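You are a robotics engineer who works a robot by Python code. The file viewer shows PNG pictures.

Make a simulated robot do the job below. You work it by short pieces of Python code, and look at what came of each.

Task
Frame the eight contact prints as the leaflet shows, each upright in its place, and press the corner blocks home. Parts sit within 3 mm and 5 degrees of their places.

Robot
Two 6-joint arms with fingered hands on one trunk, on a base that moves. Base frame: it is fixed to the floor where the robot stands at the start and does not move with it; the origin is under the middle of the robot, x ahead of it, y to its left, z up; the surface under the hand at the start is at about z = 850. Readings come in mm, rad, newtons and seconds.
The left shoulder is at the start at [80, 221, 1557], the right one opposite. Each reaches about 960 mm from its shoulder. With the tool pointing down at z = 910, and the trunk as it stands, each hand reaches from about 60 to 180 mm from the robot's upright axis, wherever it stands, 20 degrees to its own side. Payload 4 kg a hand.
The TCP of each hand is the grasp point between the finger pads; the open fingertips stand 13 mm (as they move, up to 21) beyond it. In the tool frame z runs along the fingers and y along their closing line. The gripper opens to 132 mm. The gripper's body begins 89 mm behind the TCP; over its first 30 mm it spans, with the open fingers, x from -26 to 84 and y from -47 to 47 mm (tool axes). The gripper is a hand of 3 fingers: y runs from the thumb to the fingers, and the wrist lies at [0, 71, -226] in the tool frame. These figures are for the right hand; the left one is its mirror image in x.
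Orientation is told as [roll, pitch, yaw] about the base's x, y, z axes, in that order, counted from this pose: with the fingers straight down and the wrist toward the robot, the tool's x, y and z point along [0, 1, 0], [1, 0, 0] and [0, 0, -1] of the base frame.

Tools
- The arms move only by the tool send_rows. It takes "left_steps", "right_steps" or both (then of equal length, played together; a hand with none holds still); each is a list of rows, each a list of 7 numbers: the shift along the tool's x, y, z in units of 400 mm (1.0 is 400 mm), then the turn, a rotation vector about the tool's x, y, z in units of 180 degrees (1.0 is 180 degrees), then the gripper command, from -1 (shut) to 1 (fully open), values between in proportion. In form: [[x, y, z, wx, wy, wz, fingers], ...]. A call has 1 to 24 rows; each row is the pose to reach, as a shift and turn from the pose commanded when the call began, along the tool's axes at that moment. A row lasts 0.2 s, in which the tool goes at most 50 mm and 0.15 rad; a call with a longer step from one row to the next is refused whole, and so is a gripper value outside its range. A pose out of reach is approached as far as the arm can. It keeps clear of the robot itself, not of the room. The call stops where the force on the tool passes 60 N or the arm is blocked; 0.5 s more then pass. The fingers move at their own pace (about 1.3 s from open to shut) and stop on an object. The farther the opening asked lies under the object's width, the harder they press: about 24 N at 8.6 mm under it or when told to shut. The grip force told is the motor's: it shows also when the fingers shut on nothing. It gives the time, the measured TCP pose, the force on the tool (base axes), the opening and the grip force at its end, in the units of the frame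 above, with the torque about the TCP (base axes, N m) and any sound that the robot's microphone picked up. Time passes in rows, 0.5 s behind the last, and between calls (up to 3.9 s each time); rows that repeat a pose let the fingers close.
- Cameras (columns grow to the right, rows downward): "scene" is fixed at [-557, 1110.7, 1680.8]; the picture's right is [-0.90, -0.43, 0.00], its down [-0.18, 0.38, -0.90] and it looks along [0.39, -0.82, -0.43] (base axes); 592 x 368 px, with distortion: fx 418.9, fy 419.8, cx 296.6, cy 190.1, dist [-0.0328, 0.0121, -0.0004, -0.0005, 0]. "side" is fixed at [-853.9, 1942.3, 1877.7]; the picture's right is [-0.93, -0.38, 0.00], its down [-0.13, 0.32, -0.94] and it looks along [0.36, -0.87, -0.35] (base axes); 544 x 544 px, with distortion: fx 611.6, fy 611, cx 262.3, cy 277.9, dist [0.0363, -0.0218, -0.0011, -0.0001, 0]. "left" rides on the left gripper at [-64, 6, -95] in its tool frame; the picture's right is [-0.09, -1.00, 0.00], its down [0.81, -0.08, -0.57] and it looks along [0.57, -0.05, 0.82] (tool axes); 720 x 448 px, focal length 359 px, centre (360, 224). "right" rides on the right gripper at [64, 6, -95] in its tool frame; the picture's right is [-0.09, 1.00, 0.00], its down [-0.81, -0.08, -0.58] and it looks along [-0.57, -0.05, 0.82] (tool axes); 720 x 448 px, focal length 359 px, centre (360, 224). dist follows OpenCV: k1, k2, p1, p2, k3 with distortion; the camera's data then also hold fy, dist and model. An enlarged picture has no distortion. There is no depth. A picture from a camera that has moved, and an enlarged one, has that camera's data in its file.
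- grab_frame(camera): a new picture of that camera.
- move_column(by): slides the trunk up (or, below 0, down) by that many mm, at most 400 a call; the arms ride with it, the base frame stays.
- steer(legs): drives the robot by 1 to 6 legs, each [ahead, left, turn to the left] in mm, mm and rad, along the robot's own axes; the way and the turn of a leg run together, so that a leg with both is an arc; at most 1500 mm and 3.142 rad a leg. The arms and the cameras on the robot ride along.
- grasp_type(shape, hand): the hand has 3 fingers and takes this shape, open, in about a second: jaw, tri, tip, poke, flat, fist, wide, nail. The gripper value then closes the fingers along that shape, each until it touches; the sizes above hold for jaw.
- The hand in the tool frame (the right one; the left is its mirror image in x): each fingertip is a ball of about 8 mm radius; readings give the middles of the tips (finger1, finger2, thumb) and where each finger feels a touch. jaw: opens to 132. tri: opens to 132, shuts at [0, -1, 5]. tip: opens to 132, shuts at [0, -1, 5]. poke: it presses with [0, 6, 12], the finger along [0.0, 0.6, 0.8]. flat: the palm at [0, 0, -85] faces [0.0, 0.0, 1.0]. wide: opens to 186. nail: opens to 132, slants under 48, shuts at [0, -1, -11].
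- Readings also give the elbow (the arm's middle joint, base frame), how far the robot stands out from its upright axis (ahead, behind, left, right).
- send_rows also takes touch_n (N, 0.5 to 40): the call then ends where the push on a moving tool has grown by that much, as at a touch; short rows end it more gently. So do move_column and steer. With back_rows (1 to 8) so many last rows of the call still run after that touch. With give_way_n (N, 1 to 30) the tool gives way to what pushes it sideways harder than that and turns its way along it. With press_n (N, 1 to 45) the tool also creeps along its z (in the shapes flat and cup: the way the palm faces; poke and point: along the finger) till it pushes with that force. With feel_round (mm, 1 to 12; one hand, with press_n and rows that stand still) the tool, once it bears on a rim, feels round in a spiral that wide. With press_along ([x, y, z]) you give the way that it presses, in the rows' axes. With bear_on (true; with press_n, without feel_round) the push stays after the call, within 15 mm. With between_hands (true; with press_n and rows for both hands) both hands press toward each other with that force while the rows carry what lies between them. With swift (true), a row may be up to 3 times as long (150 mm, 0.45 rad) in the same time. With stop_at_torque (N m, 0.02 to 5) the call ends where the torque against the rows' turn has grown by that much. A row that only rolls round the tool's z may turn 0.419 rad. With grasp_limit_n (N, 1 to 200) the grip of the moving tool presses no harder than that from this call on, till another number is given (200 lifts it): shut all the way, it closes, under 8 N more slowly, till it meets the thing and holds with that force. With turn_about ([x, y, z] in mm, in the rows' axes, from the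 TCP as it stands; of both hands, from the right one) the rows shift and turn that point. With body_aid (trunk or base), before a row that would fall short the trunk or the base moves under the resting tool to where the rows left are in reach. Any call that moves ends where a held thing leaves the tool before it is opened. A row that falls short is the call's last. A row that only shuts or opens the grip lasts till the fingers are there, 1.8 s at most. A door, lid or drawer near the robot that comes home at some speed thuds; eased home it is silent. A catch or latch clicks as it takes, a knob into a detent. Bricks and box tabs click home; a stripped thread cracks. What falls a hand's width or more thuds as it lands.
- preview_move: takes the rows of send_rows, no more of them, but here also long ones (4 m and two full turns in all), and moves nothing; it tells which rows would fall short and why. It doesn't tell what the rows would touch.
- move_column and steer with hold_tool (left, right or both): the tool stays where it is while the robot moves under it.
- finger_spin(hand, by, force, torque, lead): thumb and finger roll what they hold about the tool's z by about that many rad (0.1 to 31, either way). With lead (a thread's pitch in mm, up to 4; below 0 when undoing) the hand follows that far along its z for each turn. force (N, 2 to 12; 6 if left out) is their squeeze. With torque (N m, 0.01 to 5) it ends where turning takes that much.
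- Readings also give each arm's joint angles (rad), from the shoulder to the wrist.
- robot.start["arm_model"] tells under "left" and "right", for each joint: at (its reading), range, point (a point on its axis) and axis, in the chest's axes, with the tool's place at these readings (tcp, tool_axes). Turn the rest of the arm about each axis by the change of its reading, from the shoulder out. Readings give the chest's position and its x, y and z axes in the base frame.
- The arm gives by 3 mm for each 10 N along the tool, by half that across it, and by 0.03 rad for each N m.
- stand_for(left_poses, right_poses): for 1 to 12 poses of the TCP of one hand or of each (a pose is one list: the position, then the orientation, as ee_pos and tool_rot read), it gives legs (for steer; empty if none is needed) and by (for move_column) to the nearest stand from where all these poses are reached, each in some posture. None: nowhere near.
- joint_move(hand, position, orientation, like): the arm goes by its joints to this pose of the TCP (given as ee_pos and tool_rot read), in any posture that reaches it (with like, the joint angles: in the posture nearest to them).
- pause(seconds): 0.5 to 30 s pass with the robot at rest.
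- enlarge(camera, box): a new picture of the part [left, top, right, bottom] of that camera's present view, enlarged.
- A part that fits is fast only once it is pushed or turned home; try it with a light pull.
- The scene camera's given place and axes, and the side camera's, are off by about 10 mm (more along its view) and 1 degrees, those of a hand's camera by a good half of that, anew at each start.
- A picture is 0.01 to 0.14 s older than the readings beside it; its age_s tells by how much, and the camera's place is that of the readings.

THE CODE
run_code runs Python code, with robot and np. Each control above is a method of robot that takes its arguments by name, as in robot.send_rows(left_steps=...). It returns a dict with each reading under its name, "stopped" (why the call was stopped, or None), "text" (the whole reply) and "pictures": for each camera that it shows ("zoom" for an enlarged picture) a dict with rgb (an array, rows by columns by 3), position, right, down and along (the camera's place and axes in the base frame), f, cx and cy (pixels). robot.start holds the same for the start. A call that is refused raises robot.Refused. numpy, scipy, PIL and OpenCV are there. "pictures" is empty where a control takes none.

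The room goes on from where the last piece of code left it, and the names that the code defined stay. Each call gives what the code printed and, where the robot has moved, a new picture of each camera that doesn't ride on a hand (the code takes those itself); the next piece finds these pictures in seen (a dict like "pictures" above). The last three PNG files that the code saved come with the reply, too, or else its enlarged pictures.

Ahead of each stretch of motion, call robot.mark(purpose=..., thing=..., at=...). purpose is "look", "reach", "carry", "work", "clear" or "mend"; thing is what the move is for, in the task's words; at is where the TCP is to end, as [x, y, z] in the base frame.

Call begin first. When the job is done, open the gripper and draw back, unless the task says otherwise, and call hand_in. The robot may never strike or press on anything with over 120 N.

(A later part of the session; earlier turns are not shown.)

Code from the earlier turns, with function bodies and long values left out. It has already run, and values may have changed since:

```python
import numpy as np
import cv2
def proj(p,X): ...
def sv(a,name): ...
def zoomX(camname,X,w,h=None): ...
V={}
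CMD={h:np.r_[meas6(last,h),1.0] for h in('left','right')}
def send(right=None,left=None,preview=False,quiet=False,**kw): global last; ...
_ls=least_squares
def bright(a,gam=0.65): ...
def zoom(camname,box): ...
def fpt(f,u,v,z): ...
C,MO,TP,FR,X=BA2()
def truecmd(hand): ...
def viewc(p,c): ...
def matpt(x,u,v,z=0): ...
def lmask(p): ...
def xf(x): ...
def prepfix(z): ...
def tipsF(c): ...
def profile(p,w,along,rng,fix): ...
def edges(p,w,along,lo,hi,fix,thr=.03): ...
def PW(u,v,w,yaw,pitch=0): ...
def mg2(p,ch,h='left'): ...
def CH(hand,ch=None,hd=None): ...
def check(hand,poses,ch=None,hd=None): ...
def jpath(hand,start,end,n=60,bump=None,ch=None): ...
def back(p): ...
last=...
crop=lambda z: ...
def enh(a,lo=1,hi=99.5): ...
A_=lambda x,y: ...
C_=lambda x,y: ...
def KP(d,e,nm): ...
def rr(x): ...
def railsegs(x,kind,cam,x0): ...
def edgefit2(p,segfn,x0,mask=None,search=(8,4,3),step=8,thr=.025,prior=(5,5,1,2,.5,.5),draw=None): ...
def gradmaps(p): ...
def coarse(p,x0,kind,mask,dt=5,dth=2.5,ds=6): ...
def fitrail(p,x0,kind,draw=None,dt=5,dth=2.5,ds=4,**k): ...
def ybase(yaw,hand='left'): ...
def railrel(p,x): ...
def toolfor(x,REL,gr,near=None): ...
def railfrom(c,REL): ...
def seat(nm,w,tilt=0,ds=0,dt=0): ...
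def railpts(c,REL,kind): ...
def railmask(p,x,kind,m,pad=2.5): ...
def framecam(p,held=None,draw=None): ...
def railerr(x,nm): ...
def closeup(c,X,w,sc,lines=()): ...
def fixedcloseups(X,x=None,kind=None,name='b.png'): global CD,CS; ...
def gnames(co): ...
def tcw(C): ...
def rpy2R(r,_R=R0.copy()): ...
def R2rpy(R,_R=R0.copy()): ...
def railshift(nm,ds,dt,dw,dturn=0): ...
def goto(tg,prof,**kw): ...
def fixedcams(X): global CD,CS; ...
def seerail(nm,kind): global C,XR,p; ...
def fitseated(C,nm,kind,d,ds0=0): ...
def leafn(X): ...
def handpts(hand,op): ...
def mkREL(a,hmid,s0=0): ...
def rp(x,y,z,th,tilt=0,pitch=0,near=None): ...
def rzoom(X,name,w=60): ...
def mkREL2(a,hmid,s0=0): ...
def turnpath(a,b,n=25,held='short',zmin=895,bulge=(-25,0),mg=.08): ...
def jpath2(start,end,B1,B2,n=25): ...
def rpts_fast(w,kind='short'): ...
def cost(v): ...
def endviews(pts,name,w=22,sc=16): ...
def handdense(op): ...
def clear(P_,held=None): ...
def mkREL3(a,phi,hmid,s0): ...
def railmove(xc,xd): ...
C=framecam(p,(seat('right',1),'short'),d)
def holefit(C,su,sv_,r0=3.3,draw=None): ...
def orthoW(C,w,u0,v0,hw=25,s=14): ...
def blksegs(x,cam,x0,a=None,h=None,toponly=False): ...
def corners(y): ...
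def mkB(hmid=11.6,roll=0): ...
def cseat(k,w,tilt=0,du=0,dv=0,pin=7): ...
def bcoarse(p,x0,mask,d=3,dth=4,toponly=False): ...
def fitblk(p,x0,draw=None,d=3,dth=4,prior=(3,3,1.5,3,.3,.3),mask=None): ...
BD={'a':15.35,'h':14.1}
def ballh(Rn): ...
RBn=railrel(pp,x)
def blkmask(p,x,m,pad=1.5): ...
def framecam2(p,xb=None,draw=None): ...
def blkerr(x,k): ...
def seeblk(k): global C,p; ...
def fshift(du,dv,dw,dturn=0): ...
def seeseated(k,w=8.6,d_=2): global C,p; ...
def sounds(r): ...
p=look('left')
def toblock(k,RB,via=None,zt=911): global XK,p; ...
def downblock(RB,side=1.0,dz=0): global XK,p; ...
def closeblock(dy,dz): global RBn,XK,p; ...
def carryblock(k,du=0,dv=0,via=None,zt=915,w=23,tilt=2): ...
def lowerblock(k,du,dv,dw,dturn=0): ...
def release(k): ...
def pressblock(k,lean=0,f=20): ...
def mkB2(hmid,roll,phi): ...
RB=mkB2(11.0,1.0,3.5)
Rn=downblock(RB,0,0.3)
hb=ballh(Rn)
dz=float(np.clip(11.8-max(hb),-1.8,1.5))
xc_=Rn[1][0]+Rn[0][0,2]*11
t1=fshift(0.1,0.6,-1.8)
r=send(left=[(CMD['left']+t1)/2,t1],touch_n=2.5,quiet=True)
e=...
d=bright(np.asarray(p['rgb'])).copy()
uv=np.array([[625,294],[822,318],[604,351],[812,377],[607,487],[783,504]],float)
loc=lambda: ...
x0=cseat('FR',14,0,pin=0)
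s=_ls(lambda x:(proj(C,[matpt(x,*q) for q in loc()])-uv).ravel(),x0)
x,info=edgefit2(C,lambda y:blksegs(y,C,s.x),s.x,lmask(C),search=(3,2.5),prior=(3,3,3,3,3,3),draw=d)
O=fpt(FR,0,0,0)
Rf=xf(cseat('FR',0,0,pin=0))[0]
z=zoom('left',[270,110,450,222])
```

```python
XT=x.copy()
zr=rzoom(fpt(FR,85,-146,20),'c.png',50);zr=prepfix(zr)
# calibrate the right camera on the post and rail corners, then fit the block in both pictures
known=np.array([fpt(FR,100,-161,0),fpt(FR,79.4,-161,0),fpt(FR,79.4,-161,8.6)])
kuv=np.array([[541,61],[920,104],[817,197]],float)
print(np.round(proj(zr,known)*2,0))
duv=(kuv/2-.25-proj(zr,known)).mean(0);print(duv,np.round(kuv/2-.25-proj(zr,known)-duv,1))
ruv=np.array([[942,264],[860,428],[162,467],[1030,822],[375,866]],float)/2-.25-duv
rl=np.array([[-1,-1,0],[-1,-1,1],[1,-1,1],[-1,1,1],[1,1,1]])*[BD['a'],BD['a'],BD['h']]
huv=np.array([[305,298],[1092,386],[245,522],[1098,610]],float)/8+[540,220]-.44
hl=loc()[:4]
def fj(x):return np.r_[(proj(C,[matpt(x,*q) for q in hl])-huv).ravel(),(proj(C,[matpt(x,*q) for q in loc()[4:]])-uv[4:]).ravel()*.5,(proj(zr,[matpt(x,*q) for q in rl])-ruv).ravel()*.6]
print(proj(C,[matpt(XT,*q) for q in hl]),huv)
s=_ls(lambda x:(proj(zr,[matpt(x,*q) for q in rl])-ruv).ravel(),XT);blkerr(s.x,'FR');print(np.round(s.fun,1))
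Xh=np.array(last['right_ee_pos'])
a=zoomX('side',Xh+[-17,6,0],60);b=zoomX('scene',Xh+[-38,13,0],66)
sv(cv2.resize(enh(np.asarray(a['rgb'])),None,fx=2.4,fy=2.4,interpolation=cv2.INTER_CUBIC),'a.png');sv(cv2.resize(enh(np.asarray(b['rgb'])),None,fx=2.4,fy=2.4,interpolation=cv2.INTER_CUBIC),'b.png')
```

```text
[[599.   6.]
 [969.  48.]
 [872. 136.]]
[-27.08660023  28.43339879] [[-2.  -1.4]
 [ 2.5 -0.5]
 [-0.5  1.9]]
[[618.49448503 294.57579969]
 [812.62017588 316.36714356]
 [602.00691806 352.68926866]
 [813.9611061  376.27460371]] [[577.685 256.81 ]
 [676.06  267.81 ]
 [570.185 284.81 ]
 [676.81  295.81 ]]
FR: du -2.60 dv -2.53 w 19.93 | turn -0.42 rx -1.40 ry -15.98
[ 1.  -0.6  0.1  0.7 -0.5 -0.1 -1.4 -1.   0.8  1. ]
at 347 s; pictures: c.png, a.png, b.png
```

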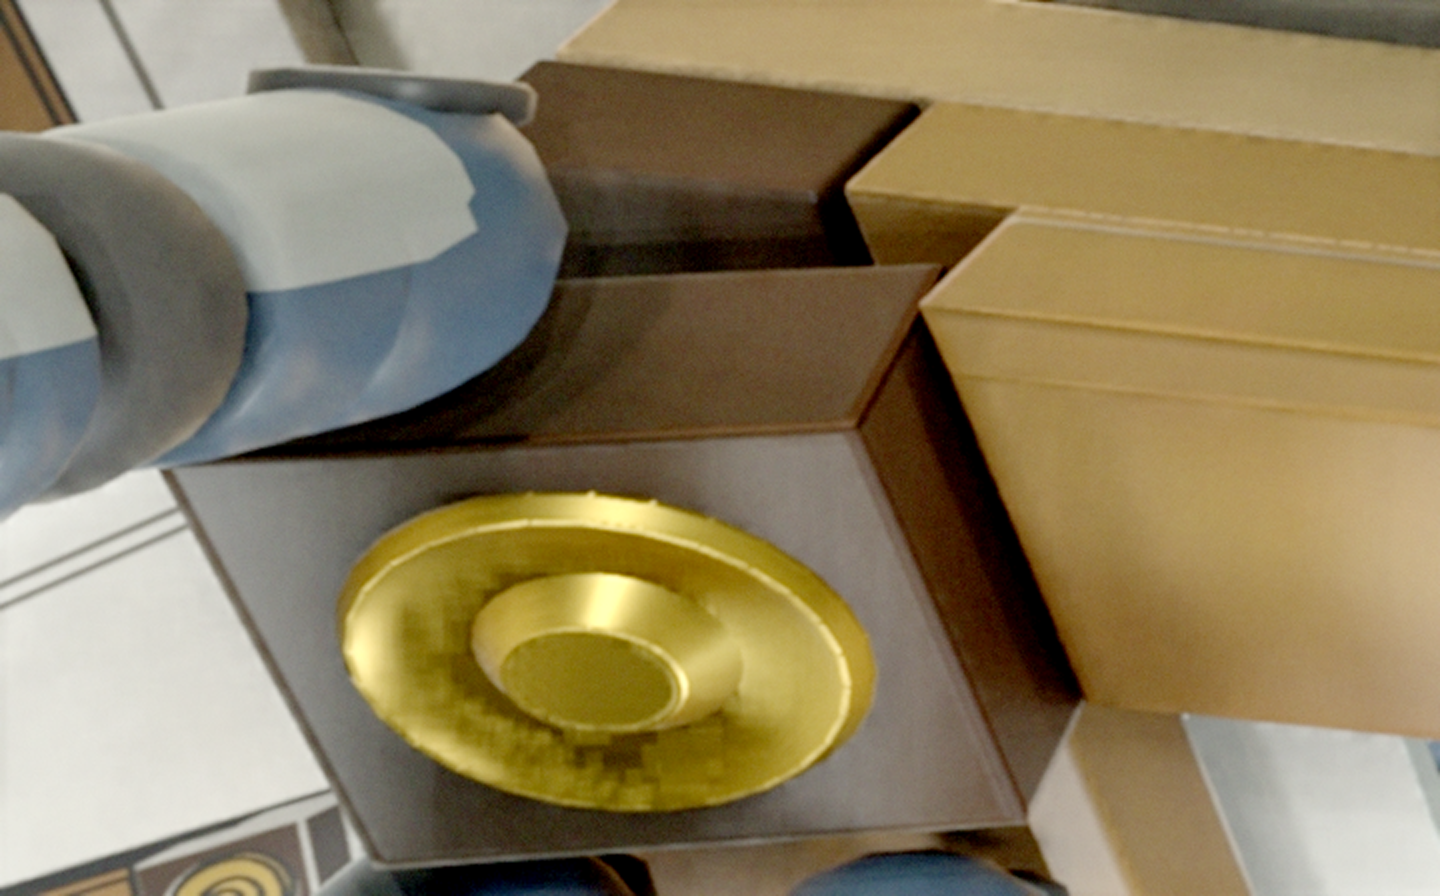

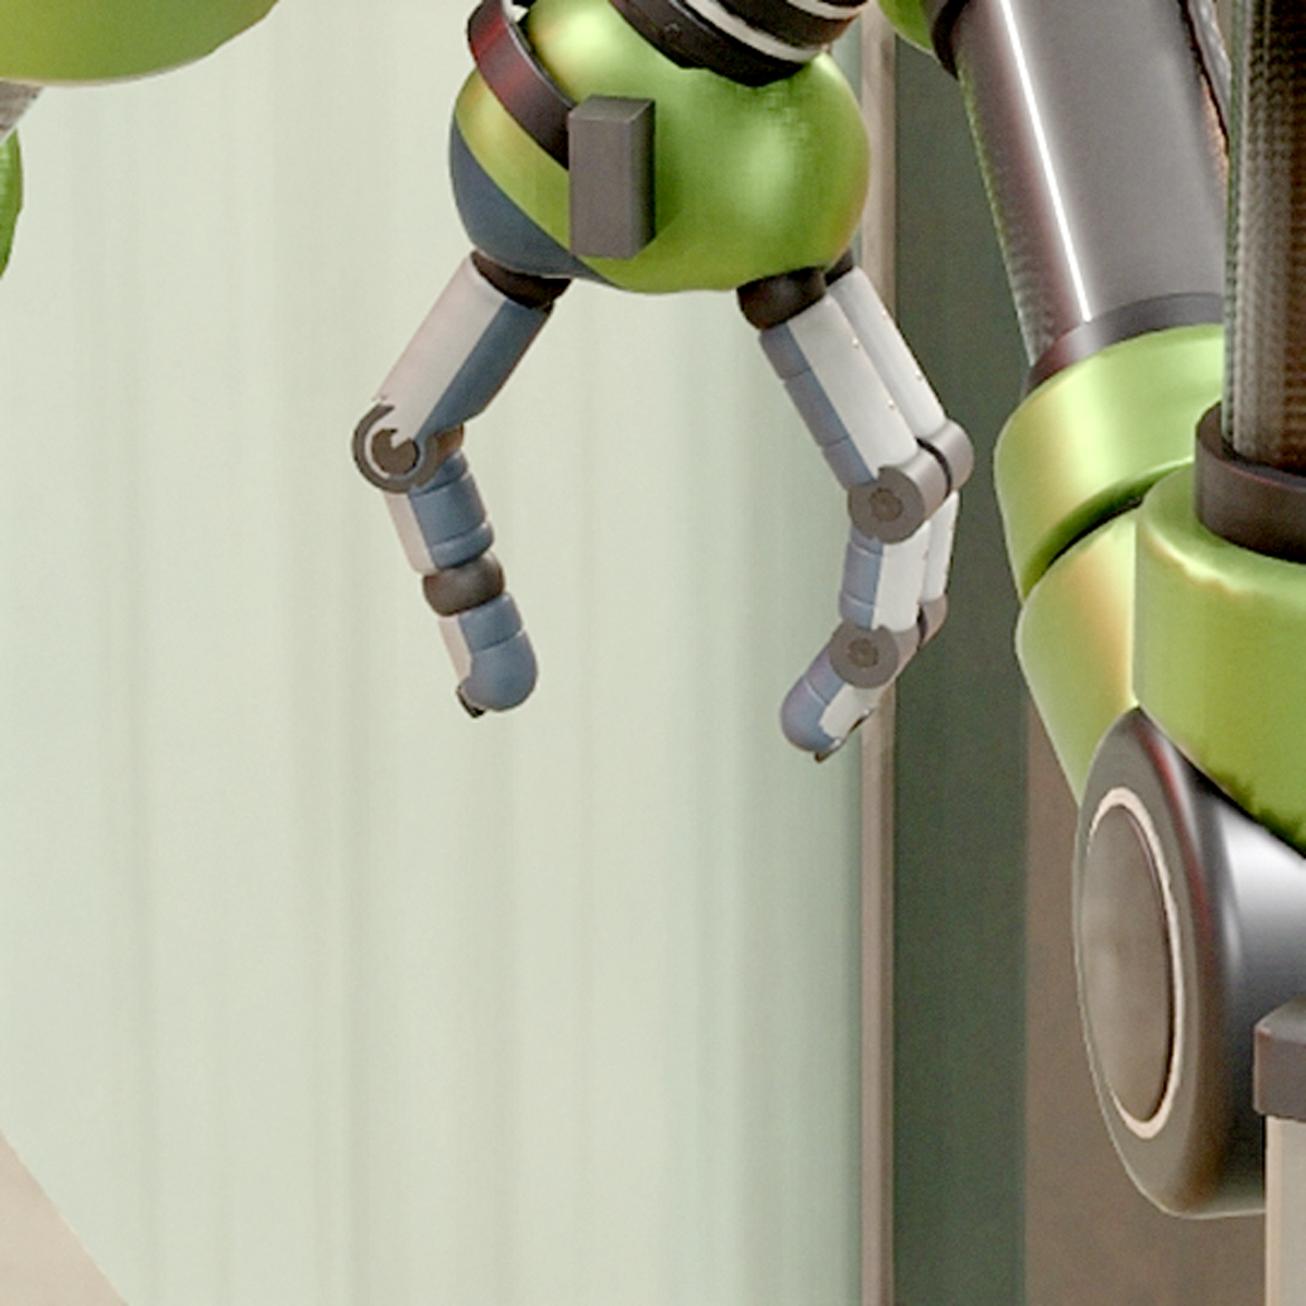

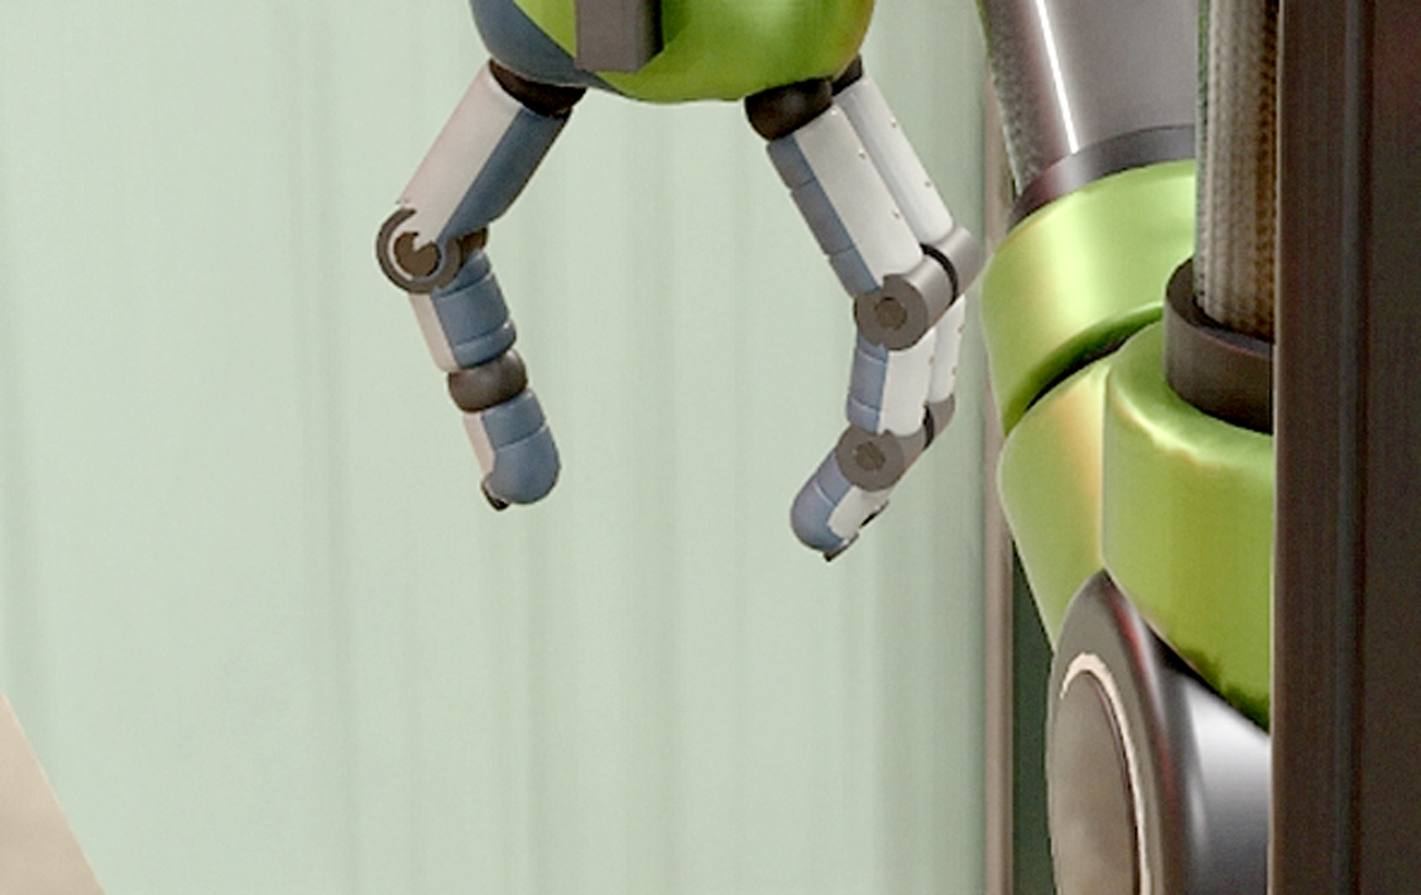

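```python
huv=np.array([[305,298],[1092,386],[245,522],[1098,610]],float)/4+[540,220]-.38
# post corners in the left picture, to take out the frame's offset
pk=np.array([fpt(FR,100,-140.4,8.6),fpt(FR,100,-161,8.6),fpt(FR,100,-140.4,0),fpt(FR,100,-161,0)])
pu=np.array([[589,203],[1073,252],[607,141],[1059,190]],float)/4+[540,220]-.38
dl=(pu-proj(C,pk));print(np.round(dl,1));dl=dl.mean(0)
def fj(x):return np.r_[(proj(C,[matpt(x,*q) for q in hl])+dl-huv).ravel(),(proj(C,[matpt(x,*q) for q in loc()[4:]])+dl-uv[4:]).ravel()*.5,(proj(zr,[matpt(x,*q) for q in rl])-ruv).ravel()*.6]
s=_ls(fj,XT);XT2=s.x;blkerr(s.x,'FR');print(np.round(s.fun,1))
for i in(1,-1):
    for j in(1,-1):print(i,j,np.round((matpt(XT2,i*15.35,j*15.35,0)-O)@Rf,1),np.round((matpt(XT2,i*15.35,j*15.35,14.1)-O)@Rf,1))
print('pin tip',np.round((matpt(XT2,0,0,-8)-O)@Rf,1))
# same check for the pose just before the release
zq=np.array([[840,336],[668,499],[1008,738]],float)/2-.25-duv
xr=railfrom(tcw(framecam2(viewc(V['L141'],V['L141']['est']),XT)),RBn);blkerr(xr,'FR')
print(np.round(proj(zr,[matpt(xr,*q) for q in np.array([[-1,-1,0],[-1,-1,1],[-1,1,0]])*[15.35,15.35,14.1]])-zq,1))
# the leaflet's step 7 and parts list
for nm,X in(('a.png',np.array([640,-215,930.])),('b.png',np.array([735,-400,1085.]))):
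    zz=zoomX('scene',X+[-38,13,0],60);sv(cv2.resize(enh(np.asarray(zz['rgb'])),None,fx=2.4,fy=2.4,interpolation=cv2.INTER_CUBIC),nm)
```

```text
[[-4.3  3.2]
 [-2.8  2.1]
 [-3.6  2.4]
 [-3.4  2. ]]
FR: du -0.32 dv 0.09 w 17.54 | turn -0.01 rx -0.22 ry -15.57
[ 0.7 -1.  -0.8 -0.9 -1.   0.5 -0.8  2.5 -0.3  0.2 -0.8  1.3 -0.1 -0.  -1.6 -1.1  1.3 -1.6 -2.7 -0.8  1.2  0.2]
1 1 [  99.2 -130.4   21.6] [  95.4 -130.3   35.2]
1 -1 [  99.2 -161.1   21.7] [  95.4 -161.    35.3]
-1 1 [  69.7 -130.4   13.4] [  65.9 -130.3   26.9]
-1 -1 [  69.6 -161.1   13.5] [  65.8 -161.    27.1]
pin tip [  86.6 -145.7    9.8]
  mat [-0.22  0.57  1.37  0.11  0.19 -0.13] (49, 0.09, 0.98)
FR: du 0.52 dv 0.22 w 20.50 | turn -0.21 rx 1.32 ry 0.19
[[10.4  1.9]
 [ 8.6  0.2]
 [ 2.7  2. ]]
at 347 s; pictures: a.png, b.png
```

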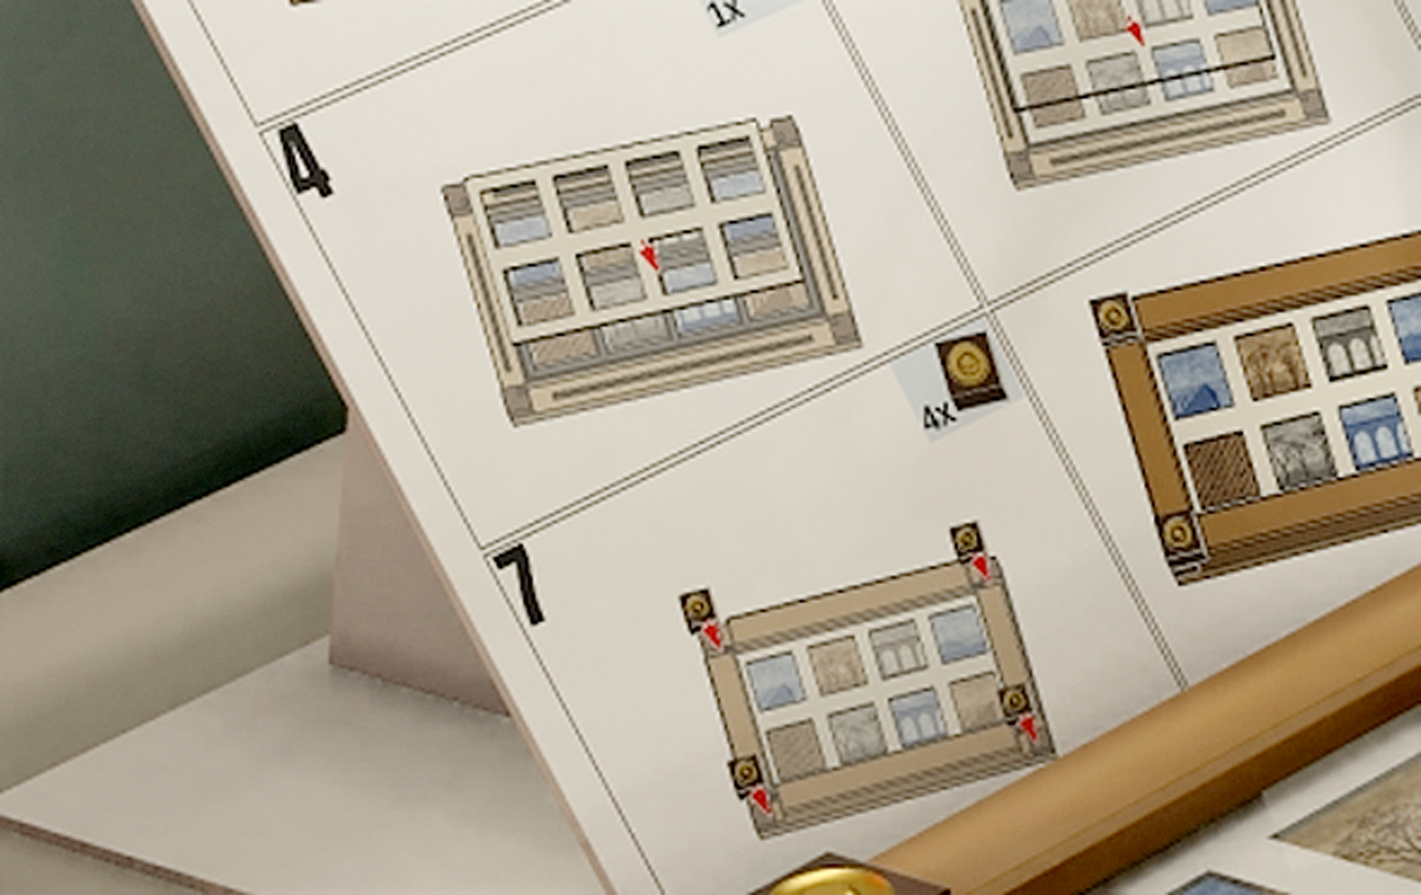

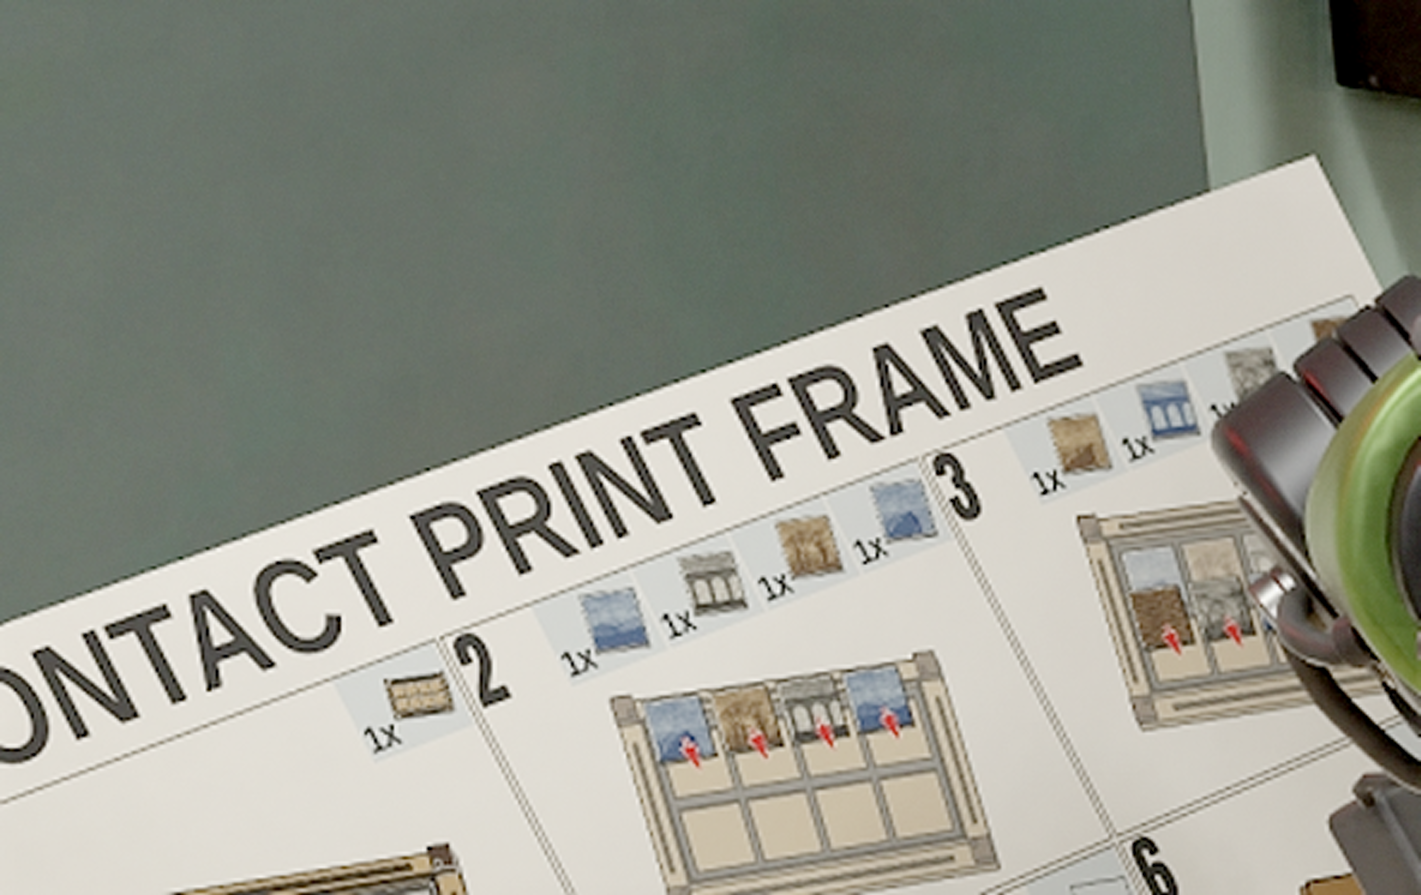

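```python
import inspect
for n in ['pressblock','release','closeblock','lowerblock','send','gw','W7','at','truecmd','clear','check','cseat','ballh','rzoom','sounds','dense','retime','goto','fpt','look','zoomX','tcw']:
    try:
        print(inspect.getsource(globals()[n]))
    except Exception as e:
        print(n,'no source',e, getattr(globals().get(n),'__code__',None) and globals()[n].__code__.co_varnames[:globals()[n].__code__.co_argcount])
rzoom(fpt(FR,85,-146,20),'b.png',50)
```

```text
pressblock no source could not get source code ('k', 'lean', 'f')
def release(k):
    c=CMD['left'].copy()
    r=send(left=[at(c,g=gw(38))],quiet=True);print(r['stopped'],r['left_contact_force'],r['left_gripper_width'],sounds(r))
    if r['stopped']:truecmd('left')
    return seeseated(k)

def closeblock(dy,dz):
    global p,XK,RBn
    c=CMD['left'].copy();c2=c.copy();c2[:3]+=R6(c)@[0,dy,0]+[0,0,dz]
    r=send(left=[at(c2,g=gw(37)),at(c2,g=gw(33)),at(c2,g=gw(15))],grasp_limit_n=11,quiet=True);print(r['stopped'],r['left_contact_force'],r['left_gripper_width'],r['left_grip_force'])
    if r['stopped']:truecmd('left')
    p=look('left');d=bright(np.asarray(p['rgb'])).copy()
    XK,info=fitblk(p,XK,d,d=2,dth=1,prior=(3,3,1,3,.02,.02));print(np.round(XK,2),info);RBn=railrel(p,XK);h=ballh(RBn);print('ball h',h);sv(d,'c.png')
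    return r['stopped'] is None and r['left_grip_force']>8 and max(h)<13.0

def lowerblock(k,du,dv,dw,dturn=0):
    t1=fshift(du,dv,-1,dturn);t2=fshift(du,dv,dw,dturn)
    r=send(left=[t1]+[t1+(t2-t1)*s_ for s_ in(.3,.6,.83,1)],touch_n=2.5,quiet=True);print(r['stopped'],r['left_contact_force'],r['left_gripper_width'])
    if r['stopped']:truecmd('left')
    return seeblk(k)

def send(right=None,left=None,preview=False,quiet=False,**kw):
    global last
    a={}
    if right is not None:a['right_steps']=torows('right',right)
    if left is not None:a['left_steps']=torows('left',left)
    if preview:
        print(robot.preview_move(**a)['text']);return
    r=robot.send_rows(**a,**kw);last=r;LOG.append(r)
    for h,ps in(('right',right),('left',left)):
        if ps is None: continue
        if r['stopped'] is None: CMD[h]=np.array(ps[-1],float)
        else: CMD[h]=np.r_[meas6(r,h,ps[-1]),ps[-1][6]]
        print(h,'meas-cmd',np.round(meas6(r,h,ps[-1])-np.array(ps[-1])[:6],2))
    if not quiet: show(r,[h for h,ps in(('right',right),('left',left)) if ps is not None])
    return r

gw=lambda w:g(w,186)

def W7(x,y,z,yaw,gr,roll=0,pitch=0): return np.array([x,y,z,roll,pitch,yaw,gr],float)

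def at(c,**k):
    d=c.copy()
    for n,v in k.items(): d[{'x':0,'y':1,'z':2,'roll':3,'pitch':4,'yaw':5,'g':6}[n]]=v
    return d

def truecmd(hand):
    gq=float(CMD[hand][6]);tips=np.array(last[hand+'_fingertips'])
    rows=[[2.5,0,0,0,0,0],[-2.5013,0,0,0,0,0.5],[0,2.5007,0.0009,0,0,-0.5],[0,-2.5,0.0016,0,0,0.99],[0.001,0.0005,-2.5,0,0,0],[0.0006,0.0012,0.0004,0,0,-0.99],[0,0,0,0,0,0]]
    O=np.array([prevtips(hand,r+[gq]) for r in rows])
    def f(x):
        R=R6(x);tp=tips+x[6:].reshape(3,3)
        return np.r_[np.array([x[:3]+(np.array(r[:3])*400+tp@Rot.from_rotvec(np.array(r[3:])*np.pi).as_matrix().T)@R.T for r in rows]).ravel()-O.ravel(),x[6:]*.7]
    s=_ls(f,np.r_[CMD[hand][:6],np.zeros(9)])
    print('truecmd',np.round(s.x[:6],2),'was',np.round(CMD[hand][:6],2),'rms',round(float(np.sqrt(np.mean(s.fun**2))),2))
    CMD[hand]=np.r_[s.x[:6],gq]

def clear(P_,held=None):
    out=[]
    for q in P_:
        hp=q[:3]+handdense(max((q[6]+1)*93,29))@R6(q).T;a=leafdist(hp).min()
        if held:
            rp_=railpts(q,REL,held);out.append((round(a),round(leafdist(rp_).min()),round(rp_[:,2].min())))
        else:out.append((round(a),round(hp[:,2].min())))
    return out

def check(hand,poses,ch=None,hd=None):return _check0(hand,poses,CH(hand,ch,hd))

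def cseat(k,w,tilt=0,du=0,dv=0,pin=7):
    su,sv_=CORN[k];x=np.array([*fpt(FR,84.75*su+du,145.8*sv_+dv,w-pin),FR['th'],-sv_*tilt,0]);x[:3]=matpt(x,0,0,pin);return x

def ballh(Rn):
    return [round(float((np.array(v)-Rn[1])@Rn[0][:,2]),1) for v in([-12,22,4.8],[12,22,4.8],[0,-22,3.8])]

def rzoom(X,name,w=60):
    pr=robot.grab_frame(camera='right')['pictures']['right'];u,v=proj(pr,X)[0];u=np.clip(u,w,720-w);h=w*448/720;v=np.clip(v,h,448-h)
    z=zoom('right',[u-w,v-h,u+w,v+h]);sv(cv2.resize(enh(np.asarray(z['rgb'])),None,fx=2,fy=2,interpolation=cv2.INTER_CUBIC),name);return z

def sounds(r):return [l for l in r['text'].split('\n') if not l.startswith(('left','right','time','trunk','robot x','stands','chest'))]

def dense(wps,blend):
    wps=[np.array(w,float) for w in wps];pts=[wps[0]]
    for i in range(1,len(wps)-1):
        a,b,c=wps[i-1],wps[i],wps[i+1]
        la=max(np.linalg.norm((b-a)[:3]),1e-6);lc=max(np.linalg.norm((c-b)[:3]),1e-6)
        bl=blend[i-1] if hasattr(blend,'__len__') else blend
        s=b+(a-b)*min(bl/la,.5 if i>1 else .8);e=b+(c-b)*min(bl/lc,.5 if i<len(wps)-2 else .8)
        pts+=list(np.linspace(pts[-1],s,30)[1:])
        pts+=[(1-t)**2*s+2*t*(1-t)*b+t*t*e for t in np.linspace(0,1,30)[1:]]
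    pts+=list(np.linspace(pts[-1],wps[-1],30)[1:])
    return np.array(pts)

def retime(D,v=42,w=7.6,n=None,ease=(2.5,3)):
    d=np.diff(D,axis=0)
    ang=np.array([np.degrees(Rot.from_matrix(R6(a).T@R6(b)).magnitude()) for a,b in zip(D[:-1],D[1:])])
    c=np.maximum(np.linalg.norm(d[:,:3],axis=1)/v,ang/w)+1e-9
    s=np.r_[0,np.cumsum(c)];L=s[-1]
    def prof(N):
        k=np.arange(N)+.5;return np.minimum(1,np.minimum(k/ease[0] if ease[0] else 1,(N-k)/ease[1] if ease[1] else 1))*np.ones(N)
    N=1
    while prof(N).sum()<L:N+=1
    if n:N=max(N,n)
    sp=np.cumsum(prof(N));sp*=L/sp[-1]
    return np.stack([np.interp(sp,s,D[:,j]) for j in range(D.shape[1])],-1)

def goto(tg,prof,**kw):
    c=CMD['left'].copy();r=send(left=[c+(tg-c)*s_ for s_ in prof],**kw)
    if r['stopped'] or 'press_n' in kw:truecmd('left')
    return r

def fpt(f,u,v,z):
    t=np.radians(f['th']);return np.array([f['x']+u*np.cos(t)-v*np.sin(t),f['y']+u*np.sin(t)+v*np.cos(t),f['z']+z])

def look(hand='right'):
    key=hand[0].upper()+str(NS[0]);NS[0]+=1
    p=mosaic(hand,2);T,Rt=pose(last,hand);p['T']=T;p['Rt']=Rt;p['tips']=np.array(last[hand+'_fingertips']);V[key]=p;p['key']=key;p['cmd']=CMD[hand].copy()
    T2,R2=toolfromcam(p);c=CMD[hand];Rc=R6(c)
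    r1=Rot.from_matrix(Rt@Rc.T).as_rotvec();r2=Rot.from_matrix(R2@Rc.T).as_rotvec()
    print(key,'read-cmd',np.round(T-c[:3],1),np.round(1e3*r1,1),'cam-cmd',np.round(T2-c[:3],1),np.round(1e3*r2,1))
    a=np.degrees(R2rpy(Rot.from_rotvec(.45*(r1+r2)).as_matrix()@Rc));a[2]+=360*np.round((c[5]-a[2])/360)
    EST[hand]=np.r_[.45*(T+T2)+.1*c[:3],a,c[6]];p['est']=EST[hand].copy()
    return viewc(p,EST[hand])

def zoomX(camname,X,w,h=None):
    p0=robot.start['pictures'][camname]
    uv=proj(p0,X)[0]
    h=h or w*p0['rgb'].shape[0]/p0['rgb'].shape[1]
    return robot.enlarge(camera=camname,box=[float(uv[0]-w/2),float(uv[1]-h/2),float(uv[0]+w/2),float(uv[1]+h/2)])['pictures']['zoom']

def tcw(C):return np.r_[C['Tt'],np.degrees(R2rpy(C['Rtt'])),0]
at 347 s; pictures: b.png
```

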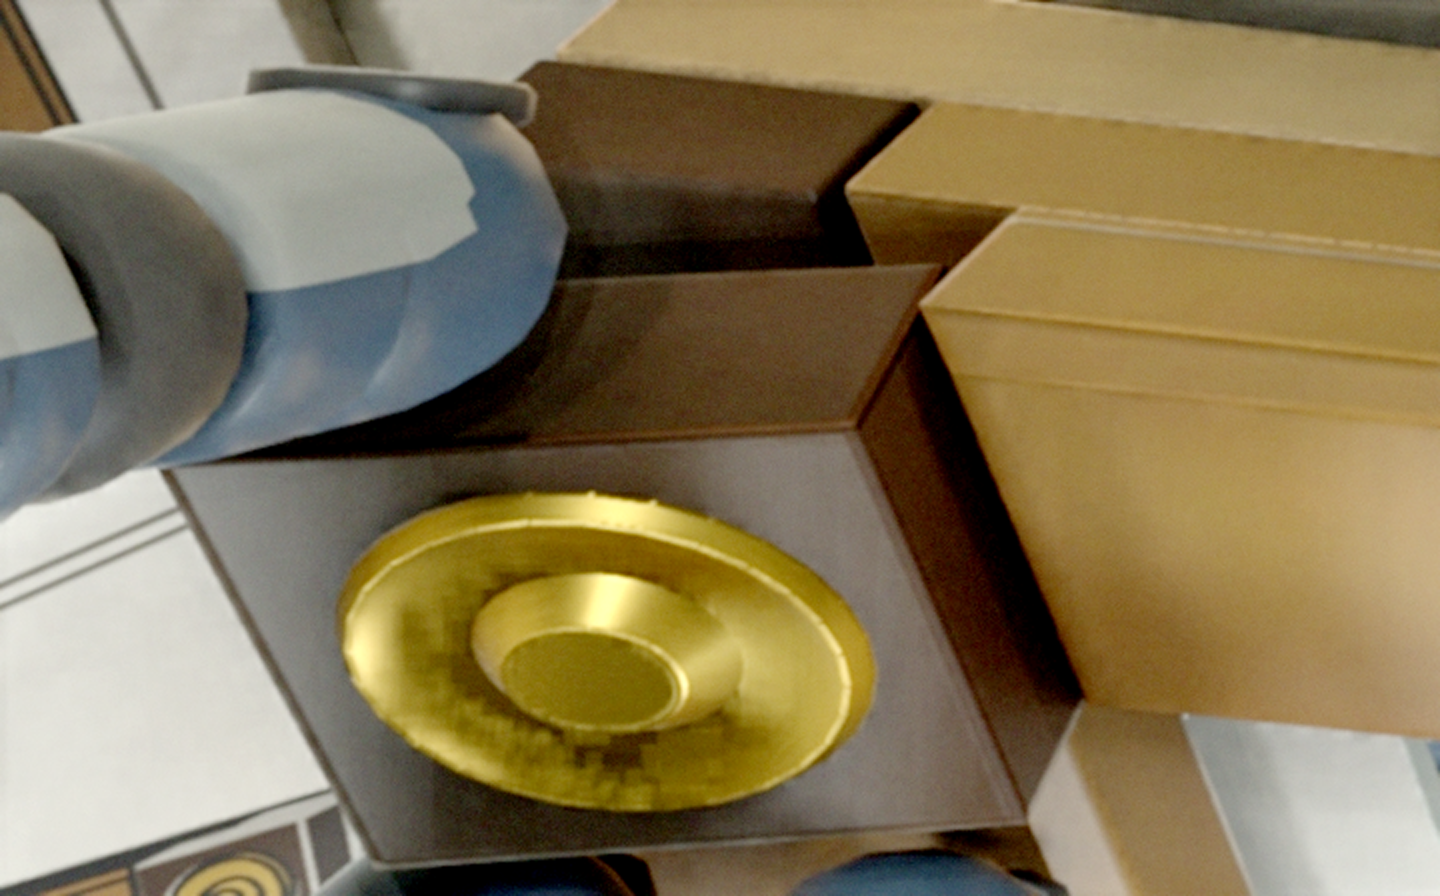

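```python
pl=robot.grab_frame(camera='left')['pictures']['left']
sv(cv2.resize(bright(np.asarray(pl['rgb'])),None,fx=2,fy=2,interpolation=cv2.INTER_CUBIC),'a.png')
pr=robot.grab_frame(camera='right')['pictures']['right']
sv(cv2.resize(np.asarray(pr['rgb'])[::-1,::-1].copy(),None,fx=2,fy=2,interpolation=cv2.INTER_CUBIC),'b.png')
import dis
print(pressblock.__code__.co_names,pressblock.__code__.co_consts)
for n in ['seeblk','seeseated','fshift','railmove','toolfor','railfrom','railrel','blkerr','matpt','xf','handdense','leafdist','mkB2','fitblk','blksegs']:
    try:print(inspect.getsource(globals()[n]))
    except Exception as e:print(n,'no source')
print(CMD,XT2,BD)
```

```text
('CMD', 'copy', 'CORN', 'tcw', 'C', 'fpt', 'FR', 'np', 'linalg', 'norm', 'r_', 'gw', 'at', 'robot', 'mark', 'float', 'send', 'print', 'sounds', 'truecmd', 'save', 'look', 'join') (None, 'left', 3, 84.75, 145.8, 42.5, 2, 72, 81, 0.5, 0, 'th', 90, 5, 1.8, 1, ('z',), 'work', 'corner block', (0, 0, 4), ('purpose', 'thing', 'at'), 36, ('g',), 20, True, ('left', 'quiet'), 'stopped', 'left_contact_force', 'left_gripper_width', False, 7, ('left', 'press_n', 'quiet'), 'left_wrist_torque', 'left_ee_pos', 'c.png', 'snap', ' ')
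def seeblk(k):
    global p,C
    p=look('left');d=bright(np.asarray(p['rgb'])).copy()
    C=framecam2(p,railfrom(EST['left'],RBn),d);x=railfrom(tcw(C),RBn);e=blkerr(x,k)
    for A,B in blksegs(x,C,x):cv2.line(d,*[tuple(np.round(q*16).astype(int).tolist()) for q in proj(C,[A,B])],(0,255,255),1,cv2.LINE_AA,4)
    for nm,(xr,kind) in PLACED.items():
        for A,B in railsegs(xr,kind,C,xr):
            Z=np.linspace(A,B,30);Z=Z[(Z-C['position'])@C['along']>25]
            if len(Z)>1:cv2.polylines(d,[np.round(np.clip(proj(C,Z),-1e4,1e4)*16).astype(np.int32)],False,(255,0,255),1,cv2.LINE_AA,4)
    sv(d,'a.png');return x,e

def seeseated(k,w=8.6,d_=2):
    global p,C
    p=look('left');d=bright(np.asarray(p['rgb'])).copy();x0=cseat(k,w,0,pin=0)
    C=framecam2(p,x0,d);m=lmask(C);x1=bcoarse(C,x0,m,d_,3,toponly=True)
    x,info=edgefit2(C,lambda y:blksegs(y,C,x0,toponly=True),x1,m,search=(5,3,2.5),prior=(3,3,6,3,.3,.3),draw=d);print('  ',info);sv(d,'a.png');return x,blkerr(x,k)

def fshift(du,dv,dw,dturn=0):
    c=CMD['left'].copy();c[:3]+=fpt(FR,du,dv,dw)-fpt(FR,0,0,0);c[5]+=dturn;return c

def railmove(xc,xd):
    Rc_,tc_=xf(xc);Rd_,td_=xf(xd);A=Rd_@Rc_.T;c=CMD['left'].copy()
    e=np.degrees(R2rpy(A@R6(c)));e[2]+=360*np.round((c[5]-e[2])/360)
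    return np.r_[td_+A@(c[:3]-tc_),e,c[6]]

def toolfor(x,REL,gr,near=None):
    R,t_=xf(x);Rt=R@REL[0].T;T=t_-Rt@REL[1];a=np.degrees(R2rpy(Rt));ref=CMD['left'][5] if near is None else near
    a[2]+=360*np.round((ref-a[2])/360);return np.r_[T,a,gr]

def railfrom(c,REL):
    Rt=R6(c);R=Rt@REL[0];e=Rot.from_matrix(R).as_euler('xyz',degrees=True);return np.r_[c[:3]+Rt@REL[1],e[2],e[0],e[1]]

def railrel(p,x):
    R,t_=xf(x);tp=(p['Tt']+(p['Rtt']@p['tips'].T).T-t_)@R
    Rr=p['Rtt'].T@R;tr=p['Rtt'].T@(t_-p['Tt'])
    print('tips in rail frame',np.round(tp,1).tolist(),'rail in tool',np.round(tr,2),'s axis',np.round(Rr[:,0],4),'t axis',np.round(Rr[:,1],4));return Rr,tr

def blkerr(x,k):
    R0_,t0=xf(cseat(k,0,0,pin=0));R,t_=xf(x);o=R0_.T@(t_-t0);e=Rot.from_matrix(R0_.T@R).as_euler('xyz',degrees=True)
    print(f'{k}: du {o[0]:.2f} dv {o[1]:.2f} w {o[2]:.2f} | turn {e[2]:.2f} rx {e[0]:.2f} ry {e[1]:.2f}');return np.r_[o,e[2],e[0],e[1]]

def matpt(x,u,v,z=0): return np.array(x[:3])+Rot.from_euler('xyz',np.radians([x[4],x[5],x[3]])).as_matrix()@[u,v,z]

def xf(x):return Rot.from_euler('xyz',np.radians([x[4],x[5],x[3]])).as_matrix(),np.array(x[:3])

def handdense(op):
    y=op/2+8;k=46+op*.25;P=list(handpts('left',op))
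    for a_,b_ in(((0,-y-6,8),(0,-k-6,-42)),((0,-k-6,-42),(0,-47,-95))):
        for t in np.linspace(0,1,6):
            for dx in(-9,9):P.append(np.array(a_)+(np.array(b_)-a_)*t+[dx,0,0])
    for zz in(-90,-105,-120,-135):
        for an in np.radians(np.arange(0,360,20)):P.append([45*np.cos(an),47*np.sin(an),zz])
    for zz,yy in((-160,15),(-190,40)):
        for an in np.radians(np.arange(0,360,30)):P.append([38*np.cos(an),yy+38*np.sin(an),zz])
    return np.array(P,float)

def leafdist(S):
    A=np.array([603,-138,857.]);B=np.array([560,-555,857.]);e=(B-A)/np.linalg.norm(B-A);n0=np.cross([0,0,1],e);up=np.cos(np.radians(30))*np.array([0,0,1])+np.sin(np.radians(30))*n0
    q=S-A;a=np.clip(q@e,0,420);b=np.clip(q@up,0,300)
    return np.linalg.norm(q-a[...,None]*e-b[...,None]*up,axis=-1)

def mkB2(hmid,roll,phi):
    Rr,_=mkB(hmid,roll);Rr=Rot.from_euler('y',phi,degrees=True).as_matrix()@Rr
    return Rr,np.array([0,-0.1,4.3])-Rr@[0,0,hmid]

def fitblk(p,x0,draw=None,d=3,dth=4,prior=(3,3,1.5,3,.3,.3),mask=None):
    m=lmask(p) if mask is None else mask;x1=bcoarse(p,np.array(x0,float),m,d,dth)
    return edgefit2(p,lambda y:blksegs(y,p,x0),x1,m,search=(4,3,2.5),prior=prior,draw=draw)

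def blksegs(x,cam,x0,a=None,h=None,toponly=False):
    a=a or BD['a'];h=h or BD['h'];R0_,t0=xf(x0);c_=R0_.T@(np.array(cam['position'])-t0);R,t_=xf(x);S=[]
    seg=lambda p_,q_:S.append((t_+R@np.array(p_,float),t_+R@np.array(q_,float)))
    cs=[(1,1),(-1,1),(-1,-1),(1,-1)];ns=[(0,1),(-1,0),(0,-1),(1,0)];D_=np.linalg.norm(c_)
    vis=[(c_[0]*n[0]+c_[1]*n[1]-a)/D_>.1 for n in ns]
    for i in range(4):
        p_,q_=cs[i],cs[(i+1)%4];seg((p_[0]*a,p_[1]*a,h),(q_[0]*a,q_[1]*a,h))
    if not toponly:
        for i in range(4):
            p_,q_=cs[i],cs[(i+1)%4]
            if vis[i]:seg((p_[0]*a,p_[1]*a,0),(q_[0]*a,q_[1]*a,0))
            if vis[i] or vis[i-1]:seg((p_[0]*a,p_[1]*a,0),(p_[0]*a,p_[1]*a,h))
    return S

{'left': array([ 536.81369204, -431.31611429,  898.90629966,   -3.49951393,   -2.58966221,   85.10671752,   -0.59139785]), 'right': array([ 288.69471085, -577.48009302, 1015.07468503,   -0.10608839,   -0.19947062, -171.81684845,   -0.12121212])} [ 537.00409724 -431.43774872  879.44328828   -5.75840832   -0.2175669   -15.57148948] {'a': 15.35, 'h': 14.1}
at 347 s; pictures: a.png, b.png
```

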